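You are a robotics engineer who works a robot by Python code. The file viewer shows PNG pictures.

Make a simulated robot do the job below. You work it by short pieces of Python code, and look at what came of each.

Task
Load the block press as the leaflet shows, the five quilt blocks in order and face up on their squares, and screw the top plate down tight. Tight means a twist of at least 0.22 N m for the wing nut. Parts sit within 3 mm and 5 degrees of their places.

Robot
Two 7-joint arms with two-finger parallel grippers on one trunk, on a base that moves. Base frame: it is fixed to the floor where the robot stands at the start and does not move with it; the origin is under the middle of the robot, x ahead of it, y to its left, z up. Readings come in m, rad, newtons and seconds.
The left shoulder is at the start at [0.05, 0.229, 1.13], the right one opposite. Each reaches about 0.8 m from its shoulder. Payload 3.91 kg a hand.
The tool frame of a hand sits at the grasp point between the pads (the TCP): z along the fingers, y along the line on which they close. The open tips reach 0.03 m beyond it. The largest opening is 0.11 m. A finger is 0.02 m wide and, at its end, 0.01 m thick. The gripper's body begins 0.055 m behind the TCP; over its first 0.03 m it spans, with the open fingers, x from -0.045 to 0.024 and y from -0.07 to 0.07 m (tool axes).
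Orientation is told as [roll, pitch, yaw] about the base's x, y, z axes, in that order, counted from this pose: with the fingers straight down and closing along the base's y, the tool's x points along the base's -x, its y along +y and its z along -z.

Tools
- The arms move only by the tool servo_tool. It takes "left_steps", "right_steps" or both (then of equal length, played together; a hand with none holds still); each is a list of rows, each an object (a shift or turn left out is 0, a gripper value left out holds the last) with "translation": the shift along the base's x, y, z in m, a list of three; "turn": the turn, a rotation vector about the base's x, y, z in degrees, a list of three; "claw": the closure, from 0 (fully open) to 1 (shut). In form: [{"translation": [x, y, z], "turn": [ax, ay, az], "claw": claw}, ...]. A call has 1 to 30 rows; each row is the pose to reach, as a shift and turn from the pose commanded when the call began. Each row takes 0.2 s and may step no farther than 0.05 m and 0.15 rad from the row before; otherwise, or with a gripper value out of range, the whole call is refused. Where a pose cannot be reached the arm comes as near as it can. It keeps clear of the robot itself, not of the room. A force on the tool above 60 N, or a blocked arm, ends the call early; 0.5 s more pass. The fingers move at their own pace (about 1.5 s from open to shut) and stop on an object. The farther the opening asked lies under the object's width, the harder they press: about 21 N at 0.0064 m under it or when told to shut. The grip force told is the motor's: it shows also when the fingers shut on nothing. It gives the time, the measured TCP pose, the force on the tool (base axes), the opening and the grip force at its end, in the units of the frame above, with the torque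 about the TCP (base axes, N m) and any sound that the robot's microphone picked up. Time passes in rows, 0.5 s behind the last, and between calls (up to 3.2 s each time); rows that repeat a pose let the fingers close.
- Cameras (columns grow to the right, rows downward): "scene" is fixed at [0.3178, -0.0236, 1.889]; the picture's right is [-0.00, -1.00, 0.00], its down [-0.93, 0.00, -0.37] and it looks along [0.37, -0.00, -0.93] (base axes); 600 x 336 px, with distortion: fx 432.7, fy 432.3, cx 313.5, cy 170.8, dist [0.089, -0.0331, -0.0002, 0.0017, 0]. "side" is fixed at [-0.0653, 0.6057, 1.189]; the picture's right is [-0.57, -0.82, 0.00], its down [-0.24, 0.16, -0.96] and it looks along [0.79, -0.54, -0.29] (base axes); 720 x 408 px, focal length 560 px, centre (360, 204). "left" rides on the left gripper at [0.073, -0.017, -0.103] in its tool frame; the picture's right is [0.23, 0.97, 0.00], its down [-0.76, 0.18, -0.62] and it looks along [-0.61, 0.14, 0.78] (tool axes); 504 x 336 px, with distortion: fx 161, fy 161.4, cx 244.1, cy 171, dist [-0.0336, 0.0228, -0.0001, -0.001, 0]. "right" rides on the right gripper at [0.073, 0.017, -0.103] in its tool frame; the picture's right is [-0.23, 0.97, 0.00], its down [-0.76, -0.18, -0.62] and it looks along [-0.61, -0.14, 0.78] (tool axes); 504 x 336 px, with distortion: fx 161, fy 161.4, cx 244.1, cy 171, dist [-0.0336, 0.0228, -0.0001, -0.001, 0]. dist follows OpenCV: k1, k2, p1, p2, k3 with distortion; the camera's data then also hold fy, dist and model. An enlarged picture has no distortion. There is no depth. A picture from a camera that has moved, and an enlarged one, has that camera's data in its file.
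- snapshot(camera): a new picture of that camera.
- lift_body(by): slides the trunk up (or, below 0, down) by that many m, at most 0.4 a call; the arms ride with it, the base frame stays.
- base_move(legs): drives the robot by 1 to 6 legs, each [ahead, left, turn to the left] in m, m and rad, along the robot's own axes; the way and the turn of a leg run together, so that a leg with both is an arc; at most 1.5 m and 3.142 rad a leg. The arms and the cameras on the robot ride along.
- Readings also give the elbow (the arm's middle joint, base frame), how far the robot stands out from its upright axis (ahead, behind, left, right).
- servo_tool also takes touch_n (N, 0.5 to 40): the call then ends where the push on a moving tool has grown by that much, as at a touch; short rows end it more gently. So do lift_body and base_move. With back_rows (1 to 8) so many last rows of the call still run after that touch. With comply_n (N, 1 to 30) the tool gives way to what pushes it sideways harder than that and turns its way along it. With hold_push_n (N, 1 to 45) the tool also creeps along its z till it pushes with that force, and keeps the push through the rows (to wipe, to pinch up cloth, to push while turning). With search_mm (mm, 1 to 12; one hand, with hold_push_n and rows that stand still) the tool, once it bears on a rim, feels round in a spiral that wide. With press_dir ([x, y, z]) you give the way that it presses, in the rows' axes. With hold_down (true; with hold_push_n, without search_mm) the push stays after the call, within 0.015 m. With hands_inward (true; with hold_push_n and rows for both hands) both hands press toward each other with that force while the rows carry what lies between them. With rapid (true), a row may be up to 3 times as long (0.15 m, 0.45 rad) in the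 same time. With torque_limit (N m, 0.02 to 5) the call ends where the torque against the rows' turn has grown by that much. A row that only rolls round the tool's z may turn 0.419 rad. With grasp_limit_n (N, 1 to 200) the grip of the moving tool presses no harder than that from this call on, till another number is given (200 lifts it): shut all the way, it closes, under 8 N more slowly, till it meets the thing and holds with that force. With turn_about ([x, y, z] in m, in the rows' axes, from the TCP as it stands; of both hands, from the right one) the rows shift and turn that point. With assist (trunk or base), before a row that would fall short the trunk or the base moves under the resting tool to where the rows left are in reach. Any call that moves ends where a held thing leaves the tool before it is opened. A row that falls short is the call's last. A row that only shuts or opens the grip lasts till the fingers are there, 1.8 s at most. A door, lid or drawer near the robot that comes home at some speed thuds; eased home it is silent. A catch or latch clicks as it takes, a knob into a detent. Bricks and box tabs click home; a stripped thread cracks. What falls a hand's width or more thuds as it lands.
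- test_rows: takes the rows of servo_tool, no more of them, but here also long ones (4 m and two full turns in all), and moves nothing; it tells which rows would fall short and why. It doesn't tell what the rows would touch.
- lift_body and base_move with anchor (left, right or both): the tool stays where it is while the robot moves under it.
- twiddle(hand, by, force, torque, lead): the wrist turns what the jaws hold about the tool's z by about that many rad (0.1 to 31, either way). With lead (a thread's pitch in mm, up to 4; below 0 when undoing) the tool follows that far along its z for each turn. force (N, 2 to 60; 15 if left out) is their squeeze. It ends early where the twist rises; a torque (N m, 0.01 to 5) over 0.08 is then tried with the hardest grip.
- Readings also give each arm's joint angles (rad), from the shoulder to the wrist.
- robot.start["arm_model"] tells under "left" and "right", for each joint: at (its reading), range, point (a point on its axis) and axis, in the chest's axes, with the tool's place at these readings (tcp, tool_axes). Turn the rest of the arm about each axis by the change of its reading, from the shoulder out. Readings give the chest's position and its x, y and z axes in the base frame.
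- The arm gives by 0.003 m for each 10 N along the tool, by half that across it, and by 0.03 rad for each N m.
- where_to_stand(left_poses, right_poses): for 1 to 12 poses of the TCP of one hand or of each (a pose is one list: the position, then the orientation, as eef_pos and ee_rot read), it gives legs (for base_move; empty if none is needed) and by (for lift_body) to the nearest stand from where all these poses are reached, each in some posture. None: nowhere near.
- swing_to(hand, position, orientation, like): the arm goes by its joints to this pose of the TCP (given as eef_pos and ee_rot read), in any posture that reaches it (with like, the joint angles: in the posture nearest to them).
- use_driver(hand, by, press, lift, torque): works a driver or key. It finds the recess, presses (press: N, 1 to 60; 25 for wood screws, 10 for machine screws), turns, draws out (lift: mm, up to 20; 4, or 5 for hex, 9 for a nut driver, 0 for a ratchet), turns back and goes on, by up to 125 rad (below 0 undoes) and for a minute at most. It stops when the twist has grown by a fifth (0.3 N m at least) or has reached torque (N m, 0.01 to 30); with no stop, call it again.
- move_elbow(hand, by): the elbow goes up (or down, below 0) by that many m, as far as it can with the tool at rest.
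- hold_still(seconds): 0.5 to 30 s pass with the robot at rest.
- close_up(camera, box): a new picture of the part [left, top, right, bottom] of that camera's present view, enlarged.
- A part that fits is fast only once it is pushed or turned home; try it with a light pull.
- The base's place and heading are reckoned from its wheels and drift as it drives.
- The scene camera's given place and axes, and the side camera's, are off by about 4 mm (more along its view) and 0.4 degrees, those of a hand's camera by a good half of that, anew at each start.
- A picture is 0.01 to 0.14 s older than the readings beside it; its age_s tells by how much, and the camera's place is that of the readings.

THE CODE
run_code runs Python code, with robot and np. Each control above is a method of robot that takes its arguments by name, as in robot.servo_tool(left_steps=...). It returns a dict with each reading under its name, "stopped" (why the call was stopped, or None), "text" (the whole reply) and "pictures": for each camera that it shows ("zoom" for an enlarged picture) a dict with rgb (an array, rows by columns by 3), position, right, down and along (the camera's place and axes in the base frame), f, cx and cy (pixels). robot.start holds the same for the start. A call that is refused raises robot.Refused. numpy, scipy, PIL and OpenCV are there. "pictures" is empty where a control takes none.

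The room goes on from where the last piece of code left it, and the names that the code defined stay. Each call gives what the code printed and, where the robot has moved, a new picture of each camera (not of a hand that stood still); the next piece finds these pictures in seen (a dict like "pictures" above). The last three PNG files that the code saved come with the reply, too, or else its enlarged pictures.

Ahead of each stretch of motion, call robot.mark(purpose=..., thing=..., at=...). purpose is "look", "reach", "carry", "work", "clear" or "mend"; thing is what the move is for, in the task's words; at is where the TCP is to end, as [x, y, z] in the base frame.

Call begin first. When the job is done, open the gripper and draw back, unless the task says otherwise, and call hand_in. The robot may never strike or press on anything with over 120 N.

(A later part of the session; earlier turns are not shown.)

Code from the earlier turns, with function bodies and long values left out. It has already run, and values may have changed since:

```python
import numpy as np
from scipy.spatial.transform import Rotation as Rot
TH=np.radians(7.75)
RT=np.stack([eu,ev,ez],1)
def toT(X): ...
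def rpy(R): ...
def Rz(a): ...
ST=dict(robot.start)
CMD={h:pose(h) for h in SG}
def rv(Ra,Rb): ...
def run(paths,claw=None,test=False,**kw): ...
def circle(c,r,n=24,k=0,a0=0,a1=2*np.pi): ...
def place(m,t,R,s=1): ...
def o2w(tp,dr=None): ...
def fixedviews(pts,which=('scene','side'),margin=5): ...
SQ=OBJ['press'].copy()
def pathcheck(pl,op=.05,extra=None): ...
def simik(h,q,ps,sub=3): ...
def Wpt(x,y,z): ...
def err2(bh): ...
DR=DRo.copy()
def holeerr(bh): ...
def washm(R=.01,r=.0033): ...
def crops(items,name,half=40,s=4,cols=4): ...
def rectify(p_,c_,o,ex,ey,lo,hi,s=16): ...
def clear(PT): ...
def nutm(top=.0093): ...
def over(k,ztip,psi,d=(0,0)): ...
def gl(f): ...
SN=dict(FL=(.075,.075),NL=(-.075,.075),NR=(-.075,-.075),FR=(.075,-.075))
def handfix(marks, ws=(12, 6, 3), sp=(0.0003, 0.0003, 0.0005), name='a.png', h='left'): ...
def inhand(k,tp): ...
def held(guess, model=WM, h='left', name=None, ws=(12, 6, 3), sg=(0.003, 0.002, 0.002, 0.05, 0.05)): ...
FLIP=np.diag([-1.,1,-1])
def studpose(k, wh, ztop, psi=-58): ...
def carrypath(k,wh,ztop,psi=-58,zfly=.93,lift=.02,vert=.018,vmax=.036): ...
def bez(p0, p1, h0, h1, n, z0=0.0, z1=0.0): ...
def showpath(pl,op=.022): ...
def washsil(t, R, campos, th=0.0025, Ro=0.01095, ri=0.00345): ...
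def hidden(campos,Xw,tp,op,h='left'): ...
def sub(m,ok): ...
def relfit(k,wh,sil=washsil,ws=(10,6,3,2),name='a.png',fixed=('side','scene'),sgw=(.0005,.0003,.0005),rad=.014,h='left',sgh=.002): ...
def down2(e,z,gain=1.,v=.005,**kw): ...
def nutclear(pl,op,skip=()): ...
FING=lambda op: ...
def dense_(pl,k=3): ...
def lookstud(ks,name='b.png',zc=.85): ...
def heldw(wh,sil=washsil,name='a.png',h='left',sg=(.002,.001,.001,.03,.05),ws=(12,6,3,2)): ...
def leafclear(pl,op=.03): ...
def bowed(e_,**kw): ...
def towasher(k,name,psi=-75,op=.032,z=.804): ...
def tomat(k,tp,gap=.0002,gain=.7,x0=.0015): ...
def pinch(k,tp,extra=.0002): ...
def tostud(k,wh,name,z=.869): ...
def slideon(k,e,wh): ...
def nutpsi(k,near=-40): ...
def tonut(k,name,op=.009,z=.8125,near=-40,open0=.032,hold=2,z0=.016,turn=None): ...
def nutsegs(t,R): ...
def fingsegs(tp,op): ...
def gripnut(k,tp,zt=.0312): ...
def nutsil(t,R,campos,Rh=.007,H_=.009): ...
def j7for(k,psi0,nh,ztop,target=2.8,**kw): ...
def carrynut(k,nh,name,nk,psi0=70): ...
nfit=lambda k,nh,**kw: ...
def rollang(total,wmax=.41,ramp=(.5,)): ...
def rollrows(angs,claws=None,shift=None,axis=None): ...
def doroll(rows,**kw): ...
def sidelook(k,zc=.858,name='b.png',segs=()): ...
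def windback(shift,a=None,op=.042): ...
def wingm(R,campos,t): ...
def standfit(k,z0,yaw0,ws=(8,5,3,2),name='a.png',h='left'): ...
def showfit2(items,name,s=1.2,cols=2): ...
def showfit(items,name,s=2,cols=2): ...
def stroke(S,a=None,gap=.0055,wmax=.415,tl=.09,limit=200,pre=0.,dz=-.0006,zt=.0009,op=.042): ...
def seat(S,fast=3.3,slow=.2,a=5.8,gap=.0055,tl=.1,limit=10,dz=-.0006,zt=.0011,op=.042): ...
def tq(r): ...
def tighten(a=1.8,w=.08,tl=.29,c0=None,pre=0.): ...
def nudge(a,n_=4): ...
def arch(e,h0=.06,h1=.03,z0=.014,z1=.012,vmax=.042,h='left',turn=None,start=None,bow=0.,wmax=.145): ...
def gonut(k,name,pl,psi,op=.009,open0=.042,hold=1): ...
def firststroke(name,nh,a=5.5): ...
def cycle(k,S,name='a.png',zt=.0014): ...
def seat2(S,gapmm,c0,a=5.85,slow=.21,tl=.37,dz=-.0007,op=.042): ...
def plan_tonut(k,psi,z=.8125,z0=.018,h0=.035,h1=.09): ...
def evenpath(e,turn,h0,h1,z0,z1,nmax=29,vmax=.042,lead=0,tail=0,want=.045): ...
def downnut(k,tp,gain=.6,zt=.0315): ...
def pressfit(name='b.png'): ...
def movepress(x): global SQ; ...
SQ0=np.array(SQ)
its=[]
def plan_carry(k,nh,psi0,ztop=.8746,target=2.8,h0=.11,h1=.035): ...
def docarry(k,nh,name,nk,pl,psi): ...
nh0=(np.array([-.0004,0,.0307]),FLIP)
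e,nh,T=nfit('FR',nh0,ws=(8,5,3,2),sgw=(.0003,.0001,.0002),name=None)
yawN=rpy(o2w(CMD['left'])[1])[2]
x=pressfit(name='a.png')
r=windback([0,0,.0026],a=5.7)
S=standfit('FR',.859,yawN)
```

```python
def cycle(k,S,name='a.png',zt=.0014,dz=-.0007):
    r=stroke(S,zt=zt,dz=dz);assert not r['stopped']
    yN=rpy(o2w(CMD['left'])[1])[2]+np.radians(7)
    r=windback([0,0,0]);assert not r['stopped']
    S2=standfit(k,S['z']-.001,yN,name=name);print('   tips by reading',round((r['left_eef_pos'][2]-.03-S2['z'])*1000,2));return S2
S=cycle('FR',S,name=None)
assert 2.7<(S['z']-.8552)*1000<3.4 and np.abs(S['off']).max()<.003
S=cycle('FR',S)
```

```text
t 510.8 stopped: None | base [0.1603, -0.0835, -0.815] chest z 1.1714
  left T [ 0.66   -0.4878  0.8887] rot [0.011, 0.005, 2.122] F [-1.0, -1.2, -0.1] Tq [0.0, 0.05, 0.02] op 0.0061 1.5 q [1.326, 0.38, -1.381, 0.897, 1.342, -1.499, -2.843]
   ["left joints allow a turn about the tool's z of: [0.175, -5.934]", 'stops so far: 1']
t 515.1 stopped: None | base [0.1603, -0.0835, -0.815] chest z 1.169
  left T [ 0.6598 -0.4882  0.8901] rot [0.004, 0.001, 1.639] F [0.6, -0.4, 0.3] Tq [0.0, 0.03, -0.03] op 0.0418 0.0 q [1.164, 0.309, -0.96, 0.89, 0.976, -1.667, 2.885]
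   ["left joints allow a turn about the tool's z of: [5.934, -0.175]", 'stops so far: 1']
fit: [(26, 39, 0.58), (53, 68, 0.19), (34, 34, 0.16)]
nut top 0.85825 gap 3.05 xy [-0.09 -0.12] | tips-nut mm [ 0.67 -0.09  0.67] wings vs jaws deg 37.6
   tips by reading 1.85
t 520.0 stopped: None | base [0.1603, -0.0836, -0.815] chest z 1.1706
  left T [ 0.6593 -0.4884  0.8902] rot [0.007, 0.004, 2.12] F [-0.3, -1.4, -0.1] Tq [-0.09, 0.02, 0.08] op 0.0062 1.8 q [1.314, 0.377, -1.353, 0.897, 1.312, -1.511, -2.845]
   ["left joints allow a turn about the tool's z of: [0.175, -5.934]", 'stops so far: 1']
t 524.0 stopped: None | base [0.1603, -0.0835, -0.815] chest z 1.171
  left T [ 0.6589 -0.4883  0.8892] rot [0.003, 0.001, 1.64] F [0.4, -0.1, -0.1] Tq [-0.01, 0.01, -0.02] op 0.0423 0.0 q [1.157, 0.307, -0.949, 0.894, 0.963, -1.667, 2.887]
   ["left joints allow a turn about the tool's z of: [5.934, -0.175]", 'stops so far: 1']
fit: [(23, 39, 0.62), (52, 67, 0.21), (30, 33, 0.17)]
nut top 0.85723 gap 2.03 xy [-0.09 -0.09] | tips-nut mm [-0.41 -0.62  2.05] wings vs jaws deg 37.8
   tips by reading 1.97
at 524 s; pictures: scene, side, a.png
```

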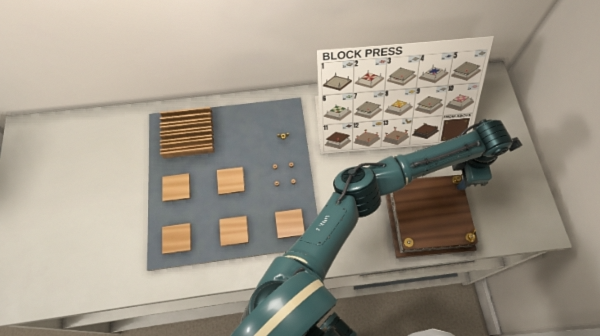

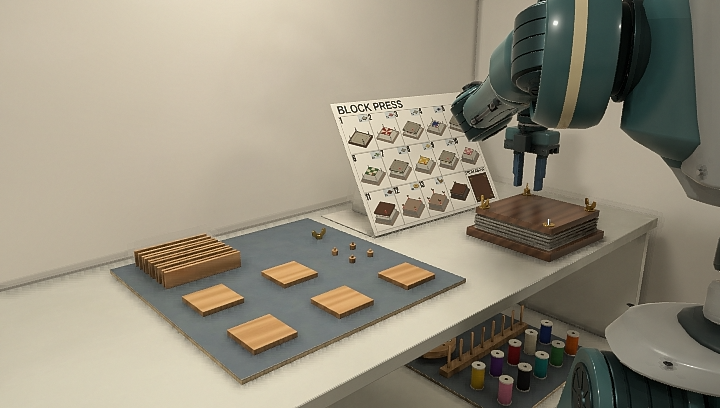

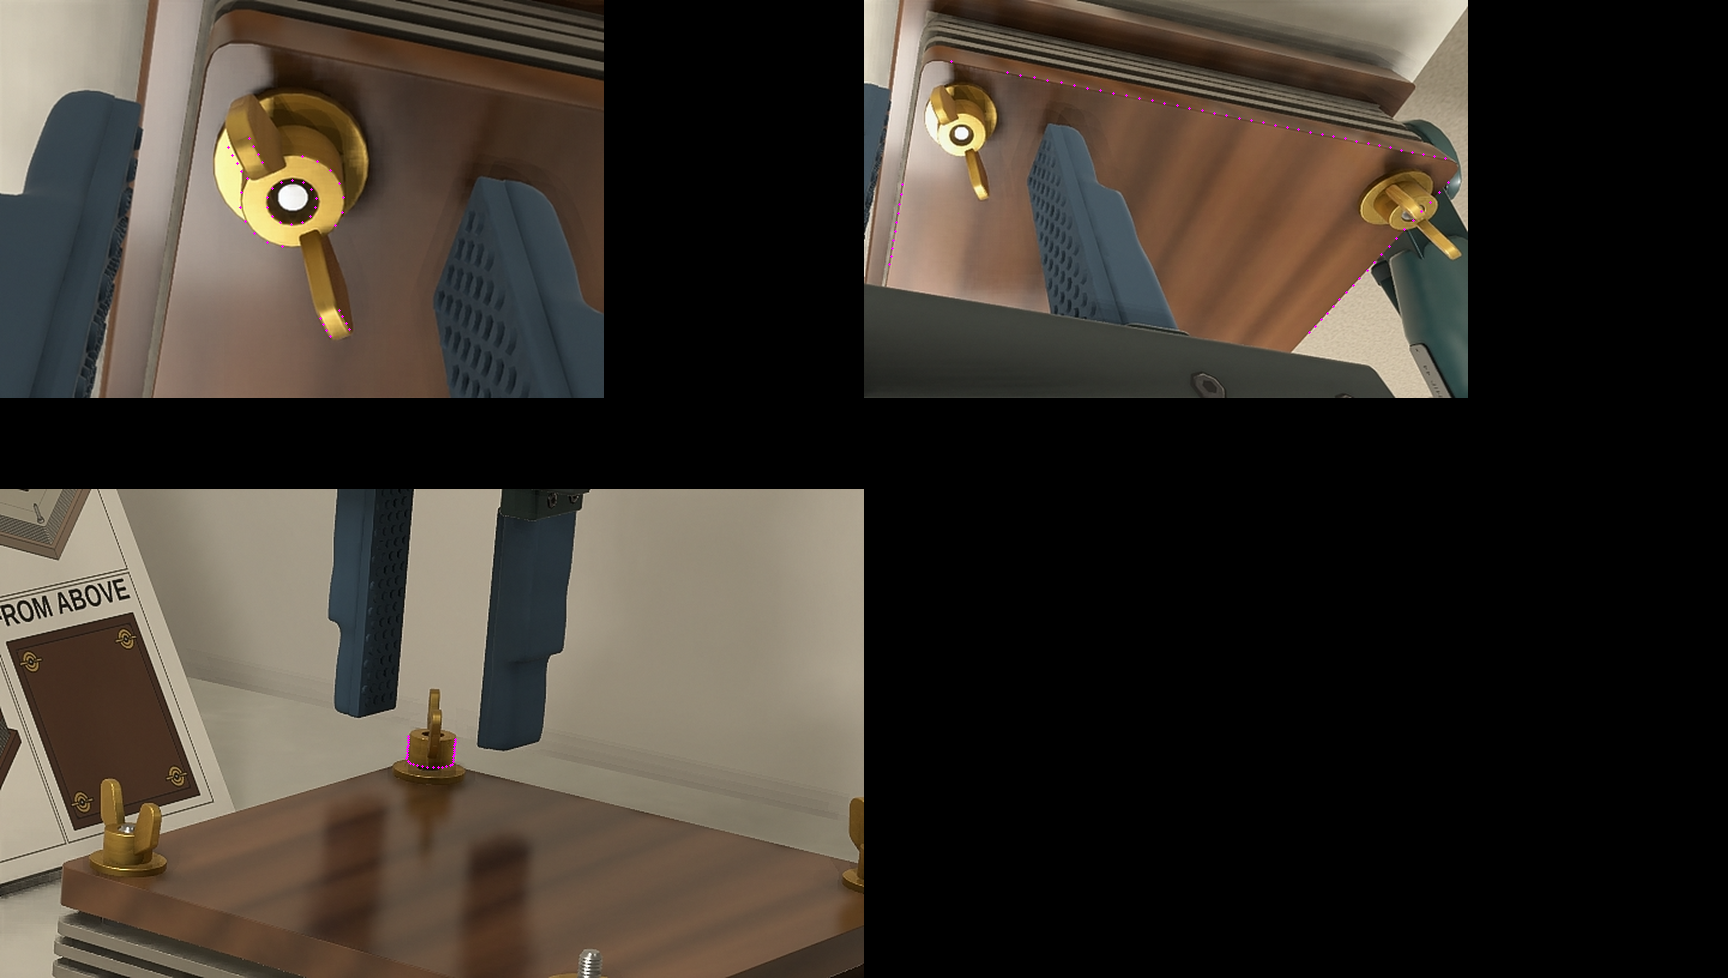

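```python
def cycle(k,S,name='a.png',zt=.0016,dz=-.0007):
    r=stroke(S,zt=zt,dz=dz,tl=.14);assert not r['stopped']
    yN=rpy(o2w(CMD['left'])[1])[2]+np.radians(9)
    r=windback([0,0,0]);assert not r['stopped']
    S2=standfit(k,S['z']-.001,yN,name=name,ws=(6,4,3,2));print('   tips by reading',round((r['left_eef_pos'][2]-.03-S2['z'])*1000,2));return S2
S['off'][2]=.0019
S=cycle('FR',S)
```

```text
t 528.5 stopped: None | base [0.1602, -0.0835, -0.815] chest z 1.174
  left T [ 0.6616 -0.4886  0.8871] rot [0.006, 0.006, 2.117] F [-1.3, -1.2, 0.3] Tq [-0.03, 0.03, 0.04] op 0.0064 1.1 q [1.306, 0.379, -1.349, 0.901, 1.309, -1.503, -2.848]
   ["left joints allow a turn about the tool's z of: [0.175, -5.934]", 'stops so far: 1']
t 532.6 stopped: None | base [0.1603, -0.0835, -0.815] chest z 1.1702
  left T [ 0.6608 -0.4863  0.8878] rot [0.007, 0.005, 1.64] F [-0.7, -0.3, -0.1] Tq [0.04, -0.01, 0.01] op 0.0422 0.0 q [1.157, 0.312, -0.955, 0.895, 0.974, -1.663, 2.885]
   ["left joints allow a turn about the tool's z of: [5.934, -0.175]", 'stops so far: 1']
fit: [(26, 38, 0.56), (53, 66, 0.15), (32, 32, 0.23)]
nut top 0.85617 gap 0.97 xy [-0.08 -0.1 ] | tips-nut mm [0.64 0.3  1.48] wings vs jaws deg 37.5
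   tips by reading 1.63
at 533 s; pictures: scene, side, a.png
```

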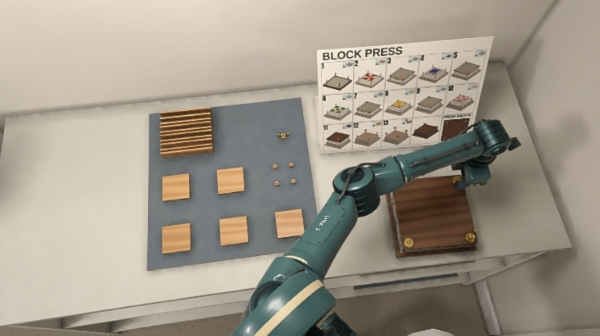

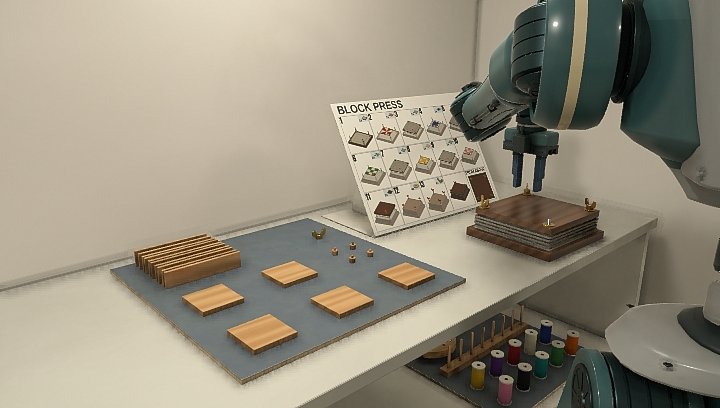

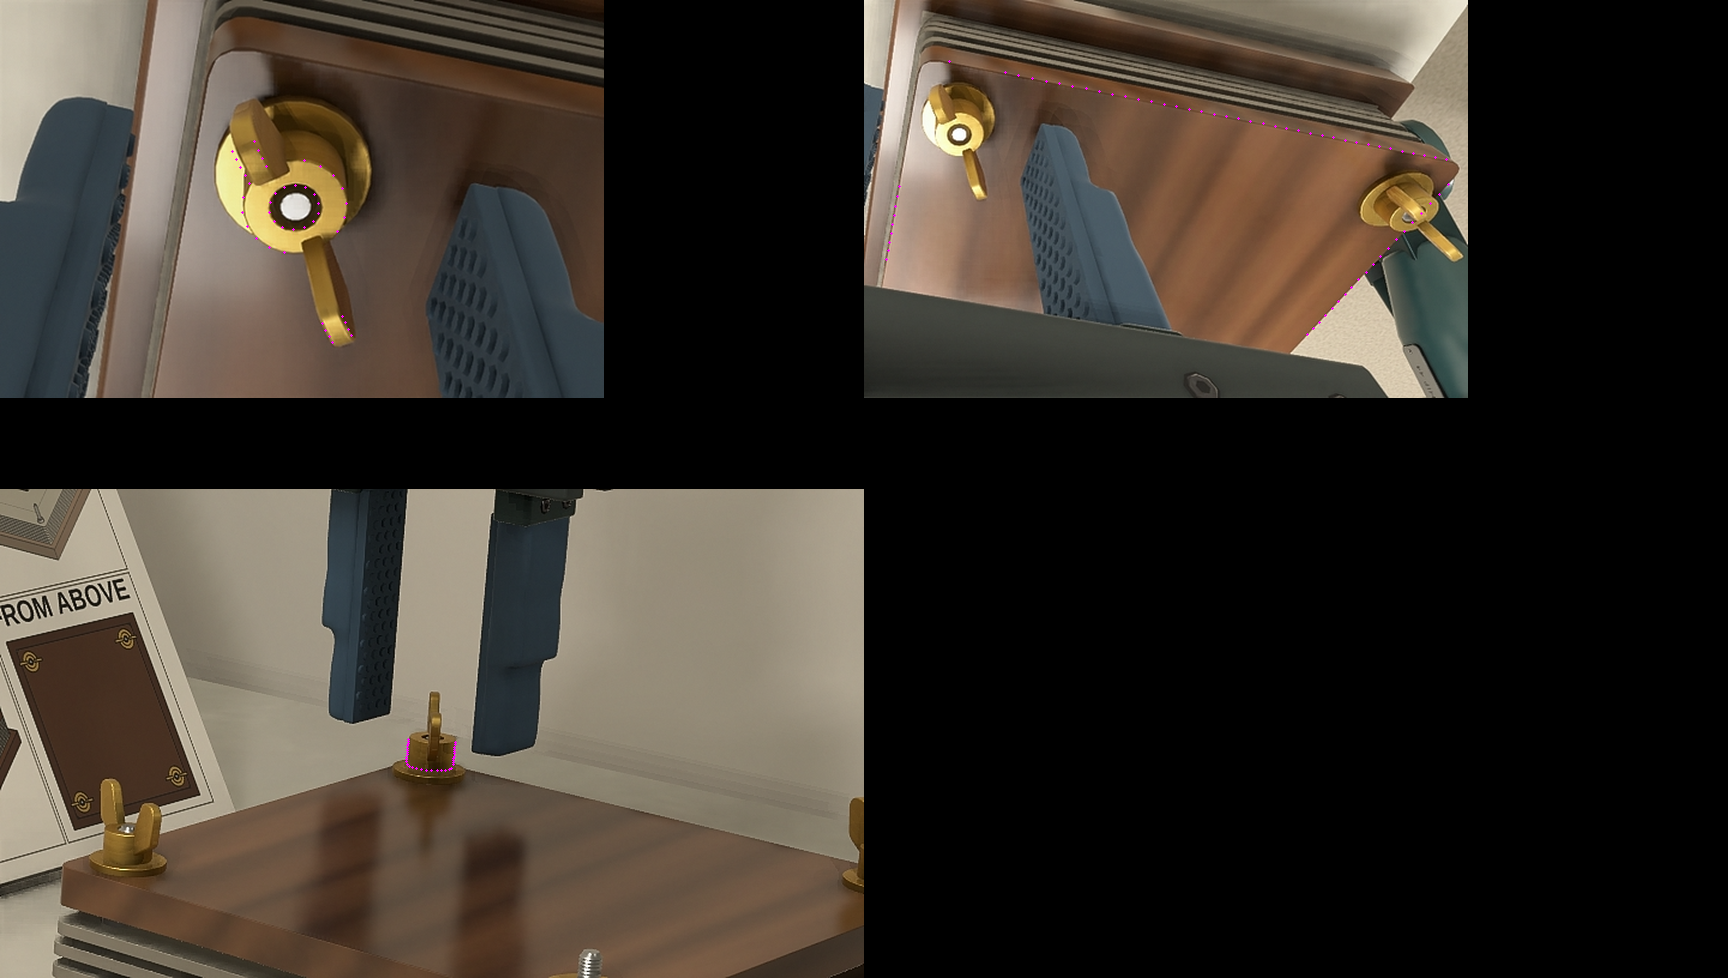

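```python
r=seat2(S,1.0,[0,0,0])
yawN=rpy(o2w(CMD['left'])[1])[2]
```

```text
t 537.6 stopped: None | base [0.1603, -0.0835, -0.815] chest z 1.1725
  left T [ 0.6611 -0.4871  0.8867] rot [0.009, 0.005, 2.069] F [-0.7, -2.4, 1.1] Tq [-0.02, 0.01, 0.07] op 0.0025 20.4 q [1.325, 0.377, -1.389, 0.89, 1.344, -1.491, -2.897]
   ["left joints allow a turn about the tool's z of: [0.0, -5.934]", 'stops so far: 1']
   Tz 0.07 F [-0.7, -2.4, 1.1] op 0.0025 grip 20.4 | []
at 538 s; pictures: scene, left, side
```

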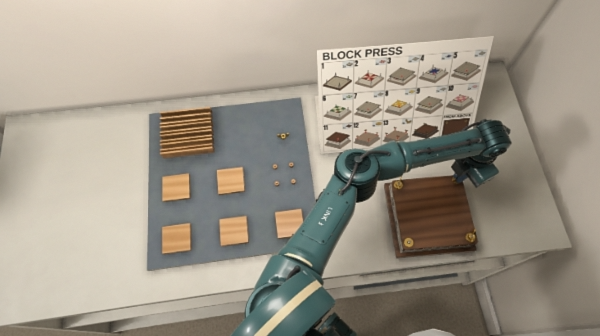

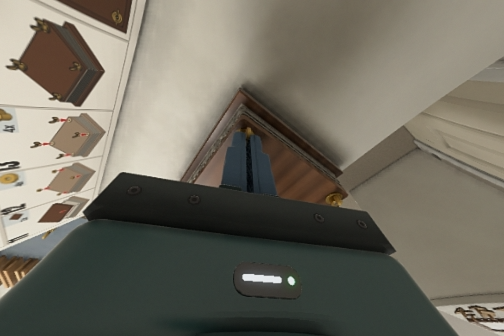

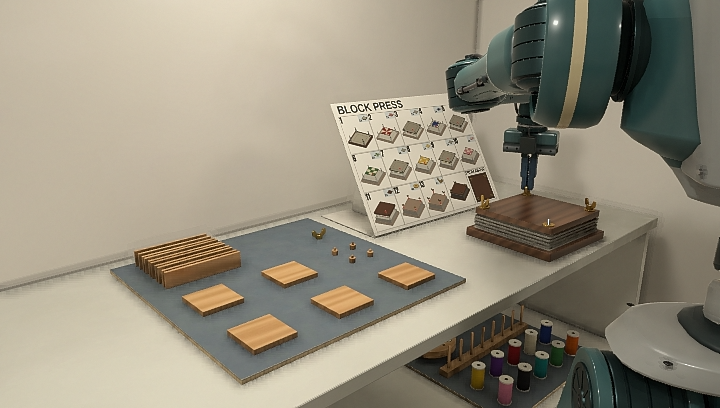

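```python
r=windback([0,0,0],a=np.pi)
S=standfit('FR',.8552,yawN,ws=(4,3,2))
```

```text
t 540.4 stopped: None | base [0.1603, -0.0835, -0.815] chest z 1.1725
  left T [ 0.6587 -0.4873  0.8867] rot [0.008, 0.0, -1.065] F [-0.6, 0.4, 0.1] Tq [-0.01, -0.03, 0.05] op 0.0424 0.0 q [1.251, 0.351, -1.211, 0.892, 1.178, -1.571, 0.236]
   ["left joints allow a turn about the tool's z of: [3.142, -2.793]", 'stops so far: 1']
fit: [(33, 41, 0.35), (55, 56, 0.04), (32, 34, 0.29)]
nut top 0.8552 gap 0.0 xy [-0.02 -0.19] | tips-nut mm [ 0.39 -0.34  0.87] wings vs jaws deg 0.2
at 540 s; pictures: scene, left, side, a.png
```

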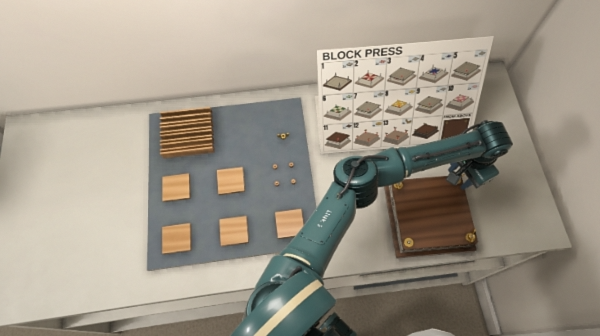

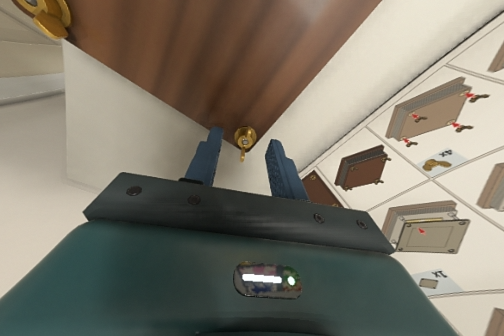

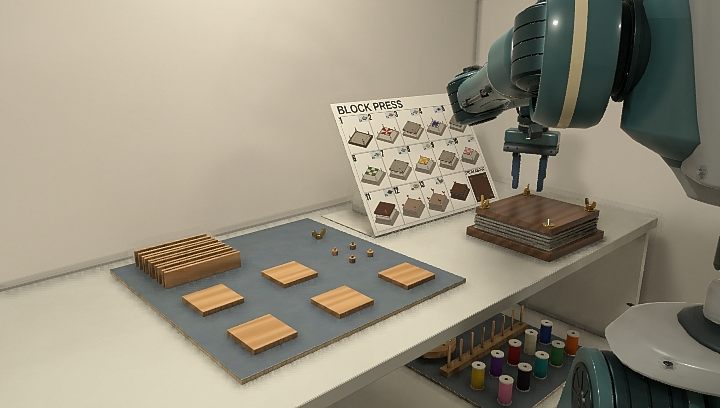

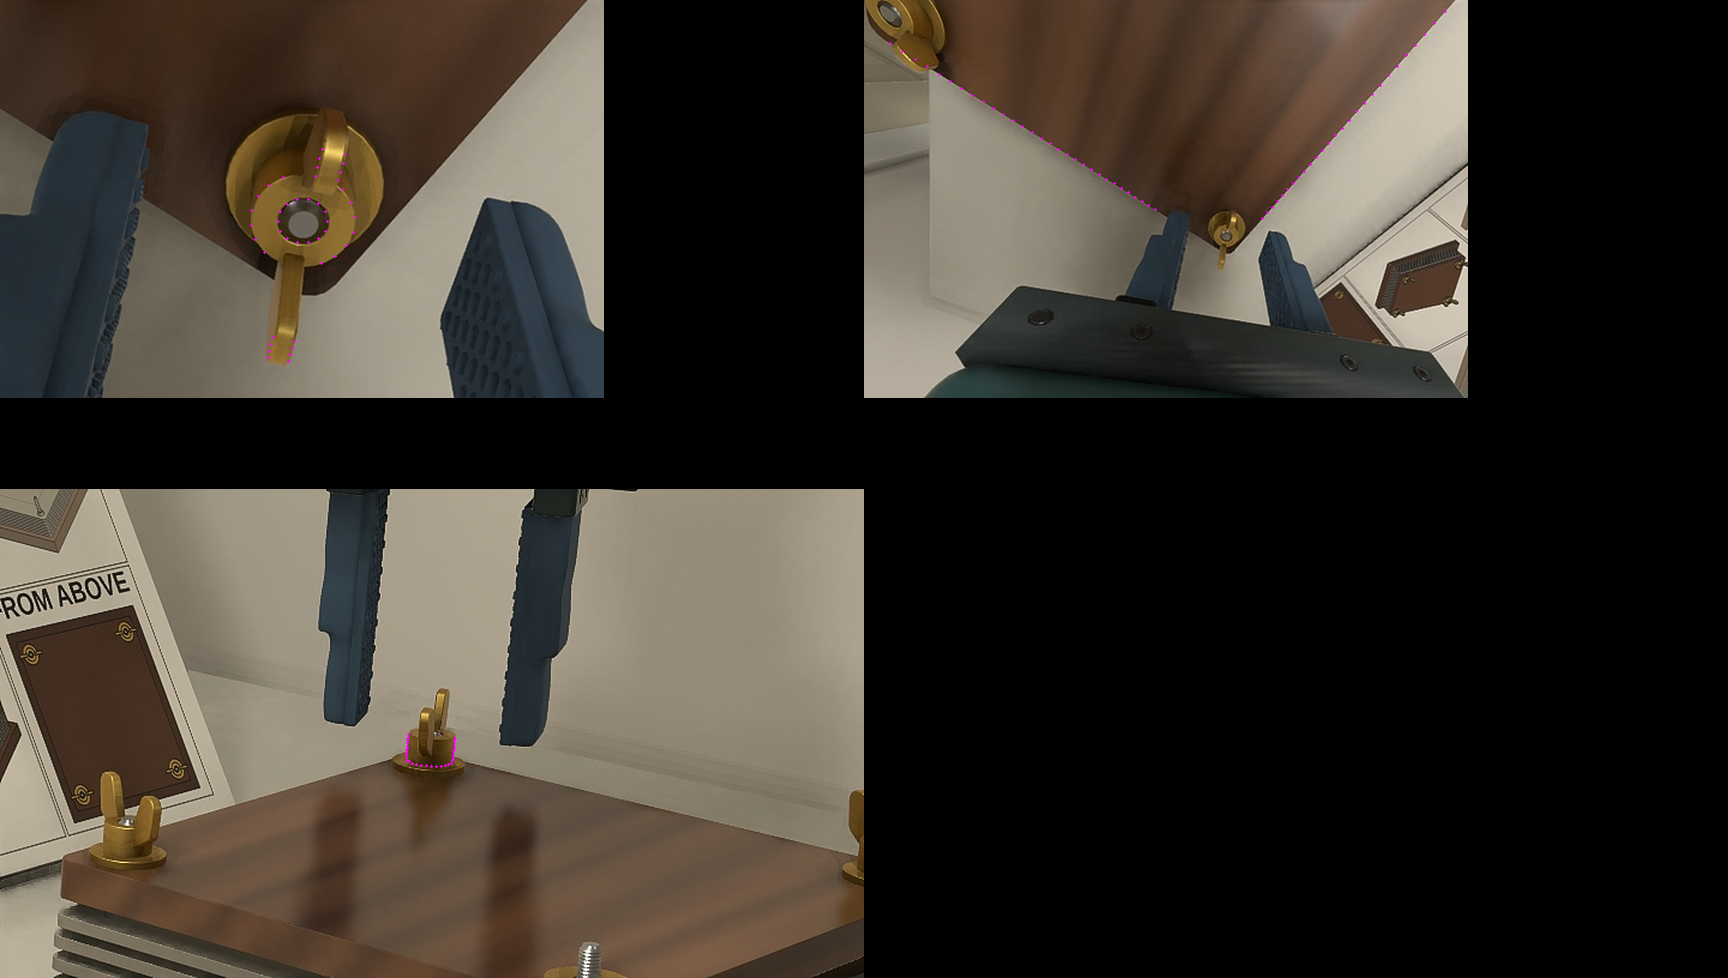

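```python
r=tighten(a=2.15,w=.15,tl=.45)
```

```text
t 546.7 stopped: None | base [0.1603, -0.0836, -0.815] chest z 1.1679
  left T [ 0.6596 -0.488   0.8871] rot [0.008, 0.0, 3.072] F [-3.5, -2.0, 0.6] Tq [-0.07, 0.01, 0.33] op 0.0028 21.1 q [1.318, 0.382, -1.36, 0.906, 1.318, -1.508, -1.89]
   ["left joints allow a turn about the tool's z of: [1.047, -5.061]", 'stops so far: 1']
   Tz 0.33 F [-3.5, -2.0, 0.6] op 0.0028 grip 21.1 | []
turned 2.147
at 547 s; pictures: scene, left, side
```

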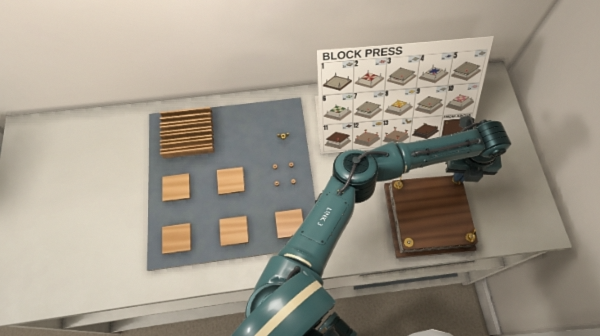

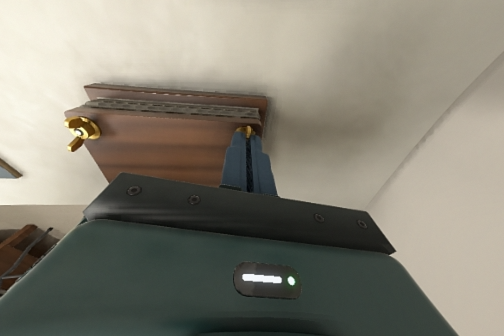

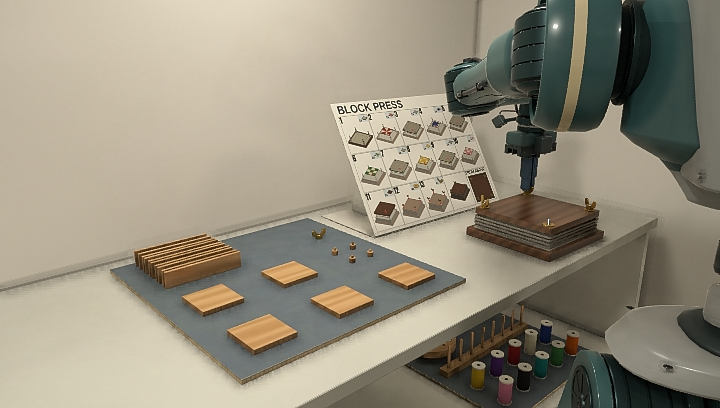

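```python
psi1=nutpsi('n1',270)
pl=plan_tonut('n1',psi1);print(psi1,len(pl['left']),simik('left',ST['left_joint angles'],pl['left'],2)[-1].round(2))
for x_ in pl['left']: print((toT(o2w(x_)[0])-[0,0,.03]).round(3),np.degrees(rpy(RT.T@o2w(x_)[1])[2]).round(0),round(leafclear({'left':[x_]}),3))
print(run(pl,test=True)['text'])
```

```text
leaf clearance, bow 0.023 0.07
269.15 19 [ 0.97  1.4  -1.31  1.19  1.6  -1.23 -0.87]
[ 0.666 -0.485  0.864] 171.0 0.109
[ 0.666 -0.484  0.877] 178.0 0.121
[ 0.665 -0.464  0.886] -176.0 0.127
[ 0.665 -0.436  0.891] -170.0 0.131
[ 0.666 -0.403  0.894] -163.0 0.135
[ 0.669 -0.367  0.897] -157.0 0.137
[ 0.676 -0.329  0.898] -151.0 0.137
[ 0.687 -0.291  0.898] -144.0 0.134
[ 0.702 -0.253  0.897] -138.0 0.126
[ 0.72  -0.217  0.895] -132.0 0.109
[ 0.742 -0.182  0.892] -126.0 0.089
[ 0.766 -0.151  0.887] -119.0 0.066
[ 0.792 -0.123  0.88 ] -113.0 0.048
[ 0.818 -0.099  0.872] -107.0 0.033
[ 0.842 -0.079  0.862] -100.0 0.023
[ 0.862 -0.064  0.849] -94.0 0.045
[ 0.873 -0.057  0.833] -91.0 0.052
[ 0.875 -0.056  0.819] -91.0 0.053
[ 0.875 -0.056  0.812] -91.0 0.053
test: every row is in reach
every row is in reach
at 547 s; pictures: scene, side
```

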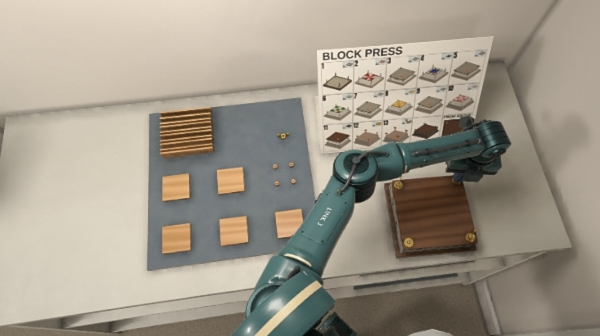

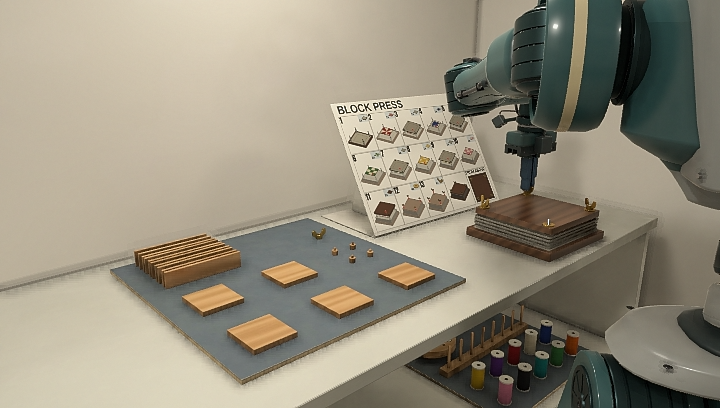

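```python
def evenpath(e,turn,h0,h1,z0,z1,nmax=29,vmax=.042,lead=0,tail=0,want=.048,pq=None):
    t,R=CMD['left'];A=np.linalg.norm(turn);an=rollang(A,.147,(.5,)) if A>.05 else np.array([A])
    d=(e[0]-t)[:2];nrm=np.r_[-d[1],d[0],0]/np.linalg.norm(d)
    if (Rz(DR[2]-TH)@nrm)[0]>0: nrm=-nrm
    if pq is None: pq=(2.5,1) if (Rz(DR[2]-TH)@np.r_[d,0])[1]>0 else (1,2.5)
    f0=pq[0]/sum(pq);wt=lambda f:np.clip(f,0,1)**pq[0]*np.clip(1-f,0,1)**pq[1]/(f0**pq[0]*(1-f0)**pq[1])
    best=None
    for bow in(0,.01,.02,.03,.04,.05,.06,.07,.08,.09):
        bv=nrm*bow
        for n in range(max(6,len(an)+lead+tail),nmax+1):
            Pn,fr=bez(t,e[0],h0,h1,n,z0,z1);Pn=Pn+np.outer(wt(fr),bv)
            if np.linalg.norm(np.diff(np.r_[[t],Pn],axis=0),axis=1).max()<=vmax: break
        else: raise RuntimeError('too long %d'%len(an))
        m_=n-lead-tail;w=np.ones(m_)
        if m_>3: w[0]=w[-1]=.5
        f=np.r_[np.zeros(lead),np.cumsum(w)/w.sum(),np.ones(tail)]
        pl={'left':[(p_,Rot.from_rotvec(f_*turn).as_matrix()@R) for p_,f_ in zip(Pn,f)]};lc=leafclear(pl)
        if best is None or lc>best[0]+.002: best=(lc,bow,pl)
        if lc>want: break
    print('leaf clearance, bow',round(best[0],3),best[1]);return best[2]
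pl=plan_tonut('n1',psi1);print(psi1,len(pl['left']),simik('left',ST['left_joint angles'],pl['left'],2)[-1].round(2))
for x_ in pl['left']: print((toT(o2w(x_)[0])-[0,0,.03]).round(3),np.degrees(rpy(RT.T@o2w(x_)[1])[2]).round(0),round(leafclear({'left':[x_]}),3))
print(run(pl,test=True)['text'])
```

```text
leaf clearance, bow 0.039 0.09
269.15 20 [ 0.99  1.4  -1.32  1.19  1.6  -1.23 -0.87]
[ 0.666 -0.485  0.863] 171.0 0.109
[ 0.666 -0.485  0.876] 177.0 0.119
[ 0.673 -0.471  0.885] -177.0 0.119
[ 0.682 -0.45   0.89 ] -171.0 0.115
[ 0.691 -0.424  0.894] -165.0 0.111
[ 0.699 -0.393  0.896] -159.0 0.109
[ 0.705 -0.358  0.898] -153.0 0.11
[ 0.708 -0.319  0.898] -147.0 0.113
[ 0.711 -0.278  0.898] -141.0 0.117
[ 0.713 -0.236  0.896] -135.0 0.116
[ 0.718 -0.195  0.894] -129.0 0.111
[ 0.727 -0.158  0.89 ] -123.0 0.101
[ 0.742 -0.125  0.885] -118.0 0.089
[ 0.765 -0.098  0.878] -112.0 0.078
[ 0.794 -0.079  0.87 ] -106.0 0.055
[ 0.826 -0.066  0.86 ] -100.0 0.039
[ 0.856 -0.059  0.847] -94.0 0.051
[ 0.873 -0.056  0.831] -91.0 0.053
[ 0.875 -0.056  0.819] -91.0 0.053
[ 0.875 -0.056  0.812] -91.0 0.053
test: every row is in reach
every row is in reach
at 547 s; pictures: scene, side
```

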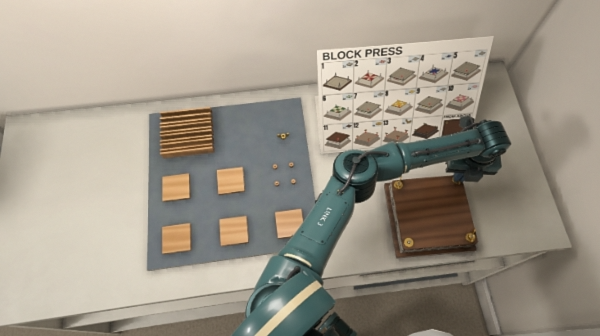

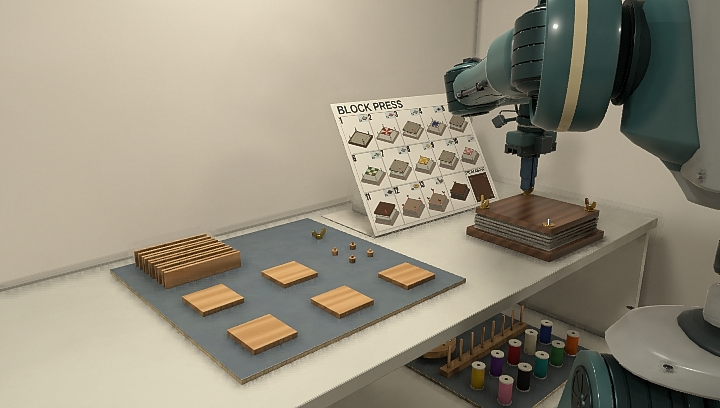

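```python
a0=np.degrees(rpy(RT.T@o2w(CMD['left'])[1])[2]);e_=over('n1',.8125,psi1);w=rv(Rz(np.radians(psi1-a0)).T@e_[1],CMD['left'][1]);turn=w+[0,0,np.radians(psi1-a0)]
pl=evenpath(e_,turn,.035,.09,.018,.012,tail=5,pq=(1.7,1),want=.045)
for x_ in pl['left']: print((toT(o2w(x_)[0])-[0,0,.03]).round(3),np.degrees(rpy(RT.T@o2w(x_)[1])[2]).round(0),round(leafclear({'left':[x_]}),3))
assert leafclear(dense_(pl))>.037
gonut('n1','fourth wing nut',pl,psi1)
tp=handfix([['n1'],['pA','pB','pC','pD']],ws=(14,8,4,3),sp=(.0005,)*3)
print(inhand('n1',tp)*1000)
```

```text
leaf clearance, bow 0.042 0.09
[ 0.666 -0.485  0.863] 172.0 0.109
[ 0.666 -0.485  0.876] 179.0 0.12
[ 0.672 -0.471  0.885] -174.0 0.12
[ 0.677 -0.448  0.89 ] -167.0 0.121
[ 0.681 -0.419  0.894] -159.0 0.123
[ 0.683 -0.385  0.896] -152.0 0.128
[ 0.685 -0.348  0.898] -145.0 0.134
[ 0.687 -0.308  0.898] -138.0 0.138
[ 0.691 -0.268  0.898] -130.0 0.134
[ 0.698 -0.229  0.896] -123.0 0.127
[ 0.71  -0.191  0.894] -116.0 0.117
[ 0.727 -0.158  0.89 ] -109.0 0.101
[ 0.749 -0.128  0.885] -102.0 0.084
[ 0.775 -0.103  0.878] -94.0 0.063
[ 0.805 -0.084  0.87 ] -91.0 0.042
[ 0.834 -0.07   0.86 ] -91.0 0.043
[ 0.86  -0.06   0.847] -91.0 0.052
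[ 0.874 -0.056  0.831] -91.0 0.052
[ 0.875 -0.056  0.819] -91.0 0.053
[ 0.875 -0.056  0.812] -91.0 0.053
left {'rack': 0.135, 'leaf': 0.042, 'table': 0.009, 'studs': 0.0, 'wall': 0.1}
nuts {}
test: every row is in reach
t 551.9 stopped: None | base [0.1603, -0.0835, -0.815] chest z 1.1694
  left T [ 0.8701 -0.0602  0.8438] rot [-0.006, 0.005, -1.464] F [-0.2, 1.1, 0.8] Tq [0.01, 0.01, 0.0] op 0.009 0.0 q [0.958, 1.393, -1.293, 1.175, 1.602, -1.234, -0.887]
   ["left joints allow a turn about the tool's z of: [2.094, -3.84]", 'stops so far: 1']
fit: [(12, 12, 0.19), (13, 15, 0.65), (11, 16, 0.44), (12, 16, 0.44), (11, 16, 0.59)]
drift step mm/mrad [ 0.1  0.1 -0.3] hand [array([ 0.1,  0.1,  0.3,  0. ,  0.2, -2.2])] base [  0.1524  -0.1044 -54.1851]
hand [ 0.8753 -0.056   0.8431] [ -0.29   0.26 -91.48]
[ 0.1038 -0.1774 46.3644]
at 552 s; pictures: scene, left, side, a.png
```

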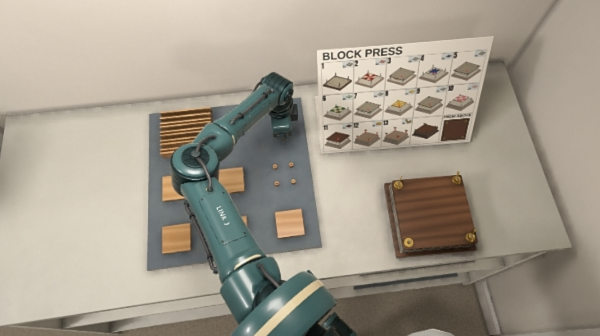

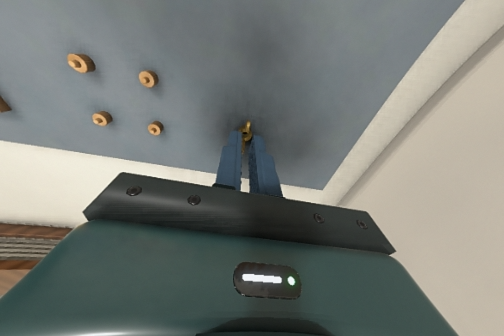

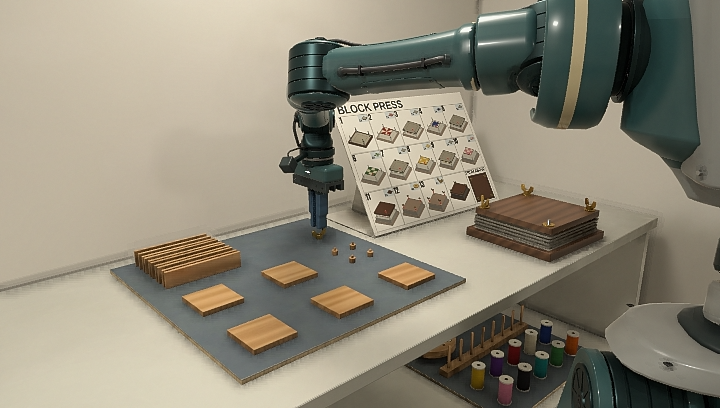

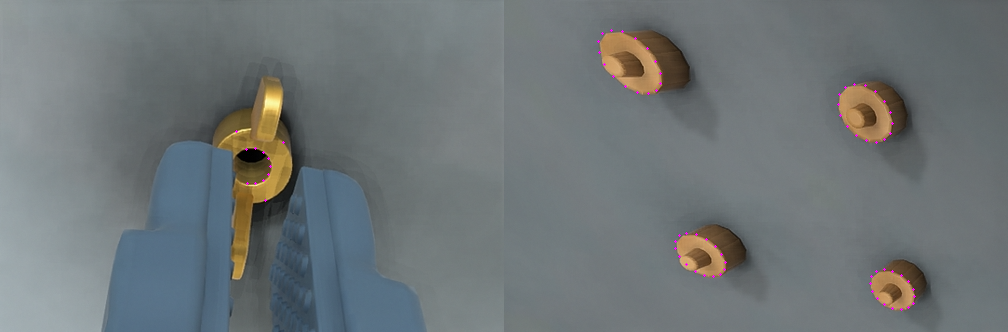

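```python
r=downnut('n1',tp,gain=.5)
tp=handfix([['n1'],['pA','pB','pC','pD']],ws=(10,6,4,3),sp=(.0001,)*3)
print(inhand('n1',tp)*1000)
x=pressfit(name=None);movepress(x);print('press moved in all',((SQ-SQ0)[:2]*1000).round(2),np.degrees(SQ[3]-SQ0[3]).round(2))
its=[]
for p_,c_ in fixedviews([Wpt(*SN['NL'],.85)]): its.append((p_,c_,*place(circle([0,0,0],.002,12),Wpt(*SN['NL'],.8556),np.eye(3))))
crops(its,'b.png',40,6,4)
```

```text
t 553.3 stopped: None | base [0.1603, -0.0835, -0.815] chest z 1.1694
  left T [ 0.8707 -0.0589  0.8275] rot [-0.006, 0.005, -1.464] F [-0.1, -0.4, -1.0] Tq [-0.02, -0.02, 0.0] op 0.009 0.0 q [0.93, 1.368, -1.3, 1.141, 1.607, -1.201, -0.899]
   ["left joints allow a turn about the tool's z of: [2.094, -3.84]", 'stops so far: 1']
fit: [(8, 8, 0.17), (14, 16, 0.72), (11, 14, 0.32), (11, 15, 0.2), (11, 15, 0.51)]
drift step mm/mrad [ 0. -0. -0.] hand [array([ 0.2, -0.3,  1. , -0.3,  0.6, -1.2])] base [  0.1524  -0.1044 -54.1861]
hand [ 0.8759 -0.0557  0.8279] [ -0.28   0.27 -91.44]
[-0.1784 -0.9005 31.1067]
fit: [(140, 144, 0.11), (148, 152, 0.11)]
plate shift mm [0.08 0.03] turn deg -0.02 dz -0.0
Traceback (most recent call last):
  File "code229", line 4, in <module>
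    x=pressfit(name=None);movepress(x);print('press moved in all',((SQ-SQ0)[:2]*1000).round(2),np.degrees(SQ[3]-SQ0[3]).round(2))
  File "code211", line 8, in pressfit
    print('plate shift mm',(x[:2]*1000).round(2),'turn deg',np.degrees(x[2]).round(2),'dz',round(x[3]*1000,2));showfit(sc_(x),name,1.3,2);return x
                                                                                                               ~~~~~~~^^^^^^^^^^^^^^^^^^^
  File "code174", line 1, in showfit
    def showfit(items,name,s=2,cols=2): return _showfit(items,name,s,min(cols,2) if s>1.05 else cols)
                                               ~~~~~~~~^^^^^^^^^^^^^^^^^^^^^^^^^^^^^^^^^^^^^^^^^^^^^^
  File "code22", line 89, in showfit
    o.save(name)
    ~~~~~~^^^^^^
ValueError: unknown file extension:
at 553 s; pictures: scene, left, side, a.png
```

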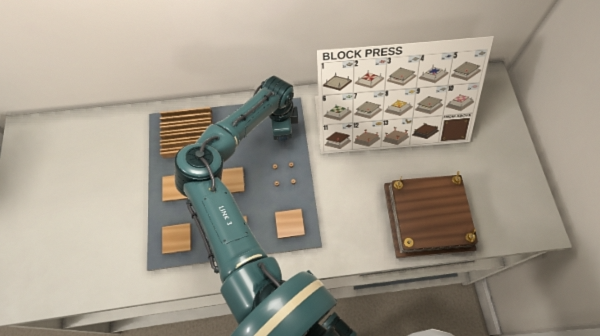

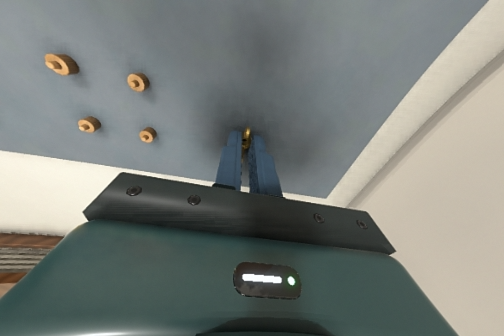

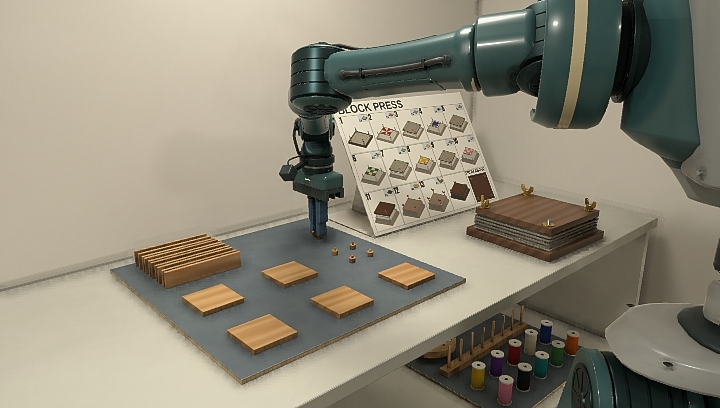

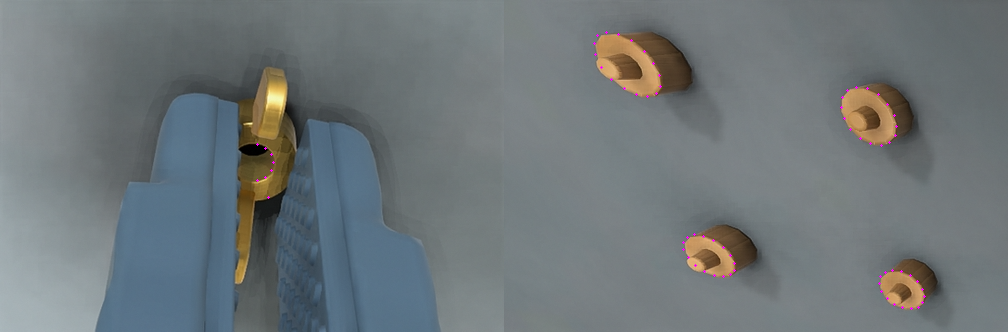

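```python
r=gripnut('n1',tp)
nh=(np.array([-.0002,0,.0311]),FLIP);nh0=nh
pl,psi=plan_carry('NL',nh,55)
for x_ in pl['left']:
    T_=o2w(x_);print(toT(T_[0]+T_[1]@(nh[0]+[0,0,.009])).round(3),np.degrees(rpy(RT.T@T_[1])[2]).round(0),round(leafclear({'left':[x_]}),3))
pathcheck(pl,.003);print(run(pl,test=True)['text'])
```

```text
t 554.4 stopped: None | base [0.1603, -0.0835, -0.815] chest z 1.1694
  left T [ 0.8707 -0.0589  0.8275] rot [-0.006, 0.005, -1.464] F [0.4, -0.8, 0.0] Tq [0.0, 0.01, 0.02] op 0.0023 12.6 q [0.93, 1.368, -1.3, 1.141, 1.607, -1.201, -0.899]
   ["left joints allow a turn about the tool's z of: [2.094, -3.84]", 'stops so far: 1']
leaf clearance, bow 0.052 0
leaf clearance, bow 0.051 0
leaf clearance, bow 0.051 0
psi 42.1 [ 1.1   0.79 -1.26  2.02  1.25 -1.68  2.8 ] 20
[ 0.876 -0.056  0.794] -91.0 0.052
[ 0.876 -0.056  0.806] -91.0 0.052
[ 0.874 -0.057  0.824] -87.0 0.055
[ 0.864 -0.064  0.843] -79.0 0.054
[ 0.847 -0.078  0.859] -71.0 0.051
[ 0.825 -0.095  0.871] -63.0 0.052
[ 0.8   -0.114  0.881] -54.0 0.059
[ 0.772 -0.136  0.888] -46.0 0.073
[ 0.743 -0.158  0.894] -38.0 0.097
[ 0.714 -0.181  0.898] -30.0 0.125
[ 0.684 -0.204  0.9  ] -22.0 0.156
[ 0.655 -0.226  0.901] -13.0 0.184
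[ 0.627 -0.248  0.901] -5.0 0.21
[ 0.6   -0.269  0.9  ] 3.0 0.232
[ 0.576 -0.287  0.897] 11.0 0.248
[ 0.555 -0.304  0.894] 19.0 0.261
[ 0.537 -0.317  0.889] 28.0 0.27
[ 0.524 -0.327  0.883] 36.0 0.273
[ 0.522 -0.329  0.872] 40.0 0.268
[ 0.522 -0.329  0.866] 40.0 0.265
left {'rack': 0.128, 'leaf': 0.051, 'table': 0.001, 'studs': 0.009, 'wall': 0.098}
test: every row is in reach
every row is in reach
at 554 s; pictures: scene, left, side
```

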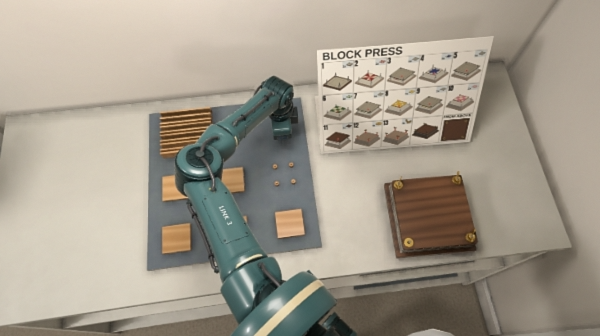

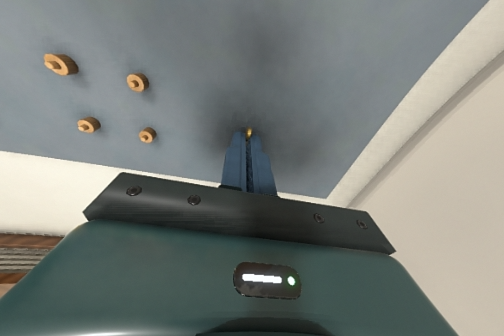

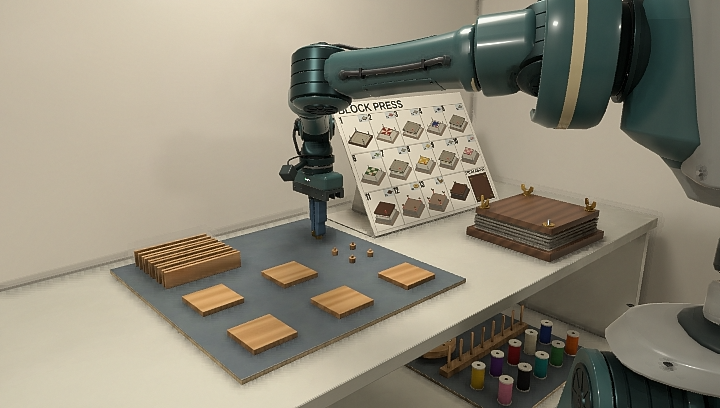

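```python
docarry('NL',nh,'fourth wing nut','n1',pl,psi)
e,nh,T=nfit('NL',nh0,ws=(12,8,5,3,2),sgw=(.0005,.0001,.0004))
```

```text
nuts {}
t 558.8 stopped: None | base [0.1603, -0.0835, -0.815] chest z 1.1692
  left T [ 0.5136 -0.3313  0.9042] rot [-0.001, -0.001, 0.831] F [-0.9, -0.1, -0.3] Tq [-0.02, -0.02, 0.02] op 0.0028 12.8 q [1.084, 0.784, -1.25, 2.014, 1.248, -1.682, 2.803]
   ["left joints allow a turn about the tool's z of: [5.76, -0.175]", 'stops so far: 1']
fit: [(0, 0, None), (15, 18, 0.41), (39, 40, 0.06), (31, 32, 0.23)]
hand delta [ 1.7 -0.2 -0.4  7.4  7.   8.2] in hand [ 1.17  0.01 30.87] | off stud mm [-0.89 -1.42] z 0.8722 tilt [ 0.53 -0.08 42.72]
at 559 s; pictures: scene, left, side, a.png
```

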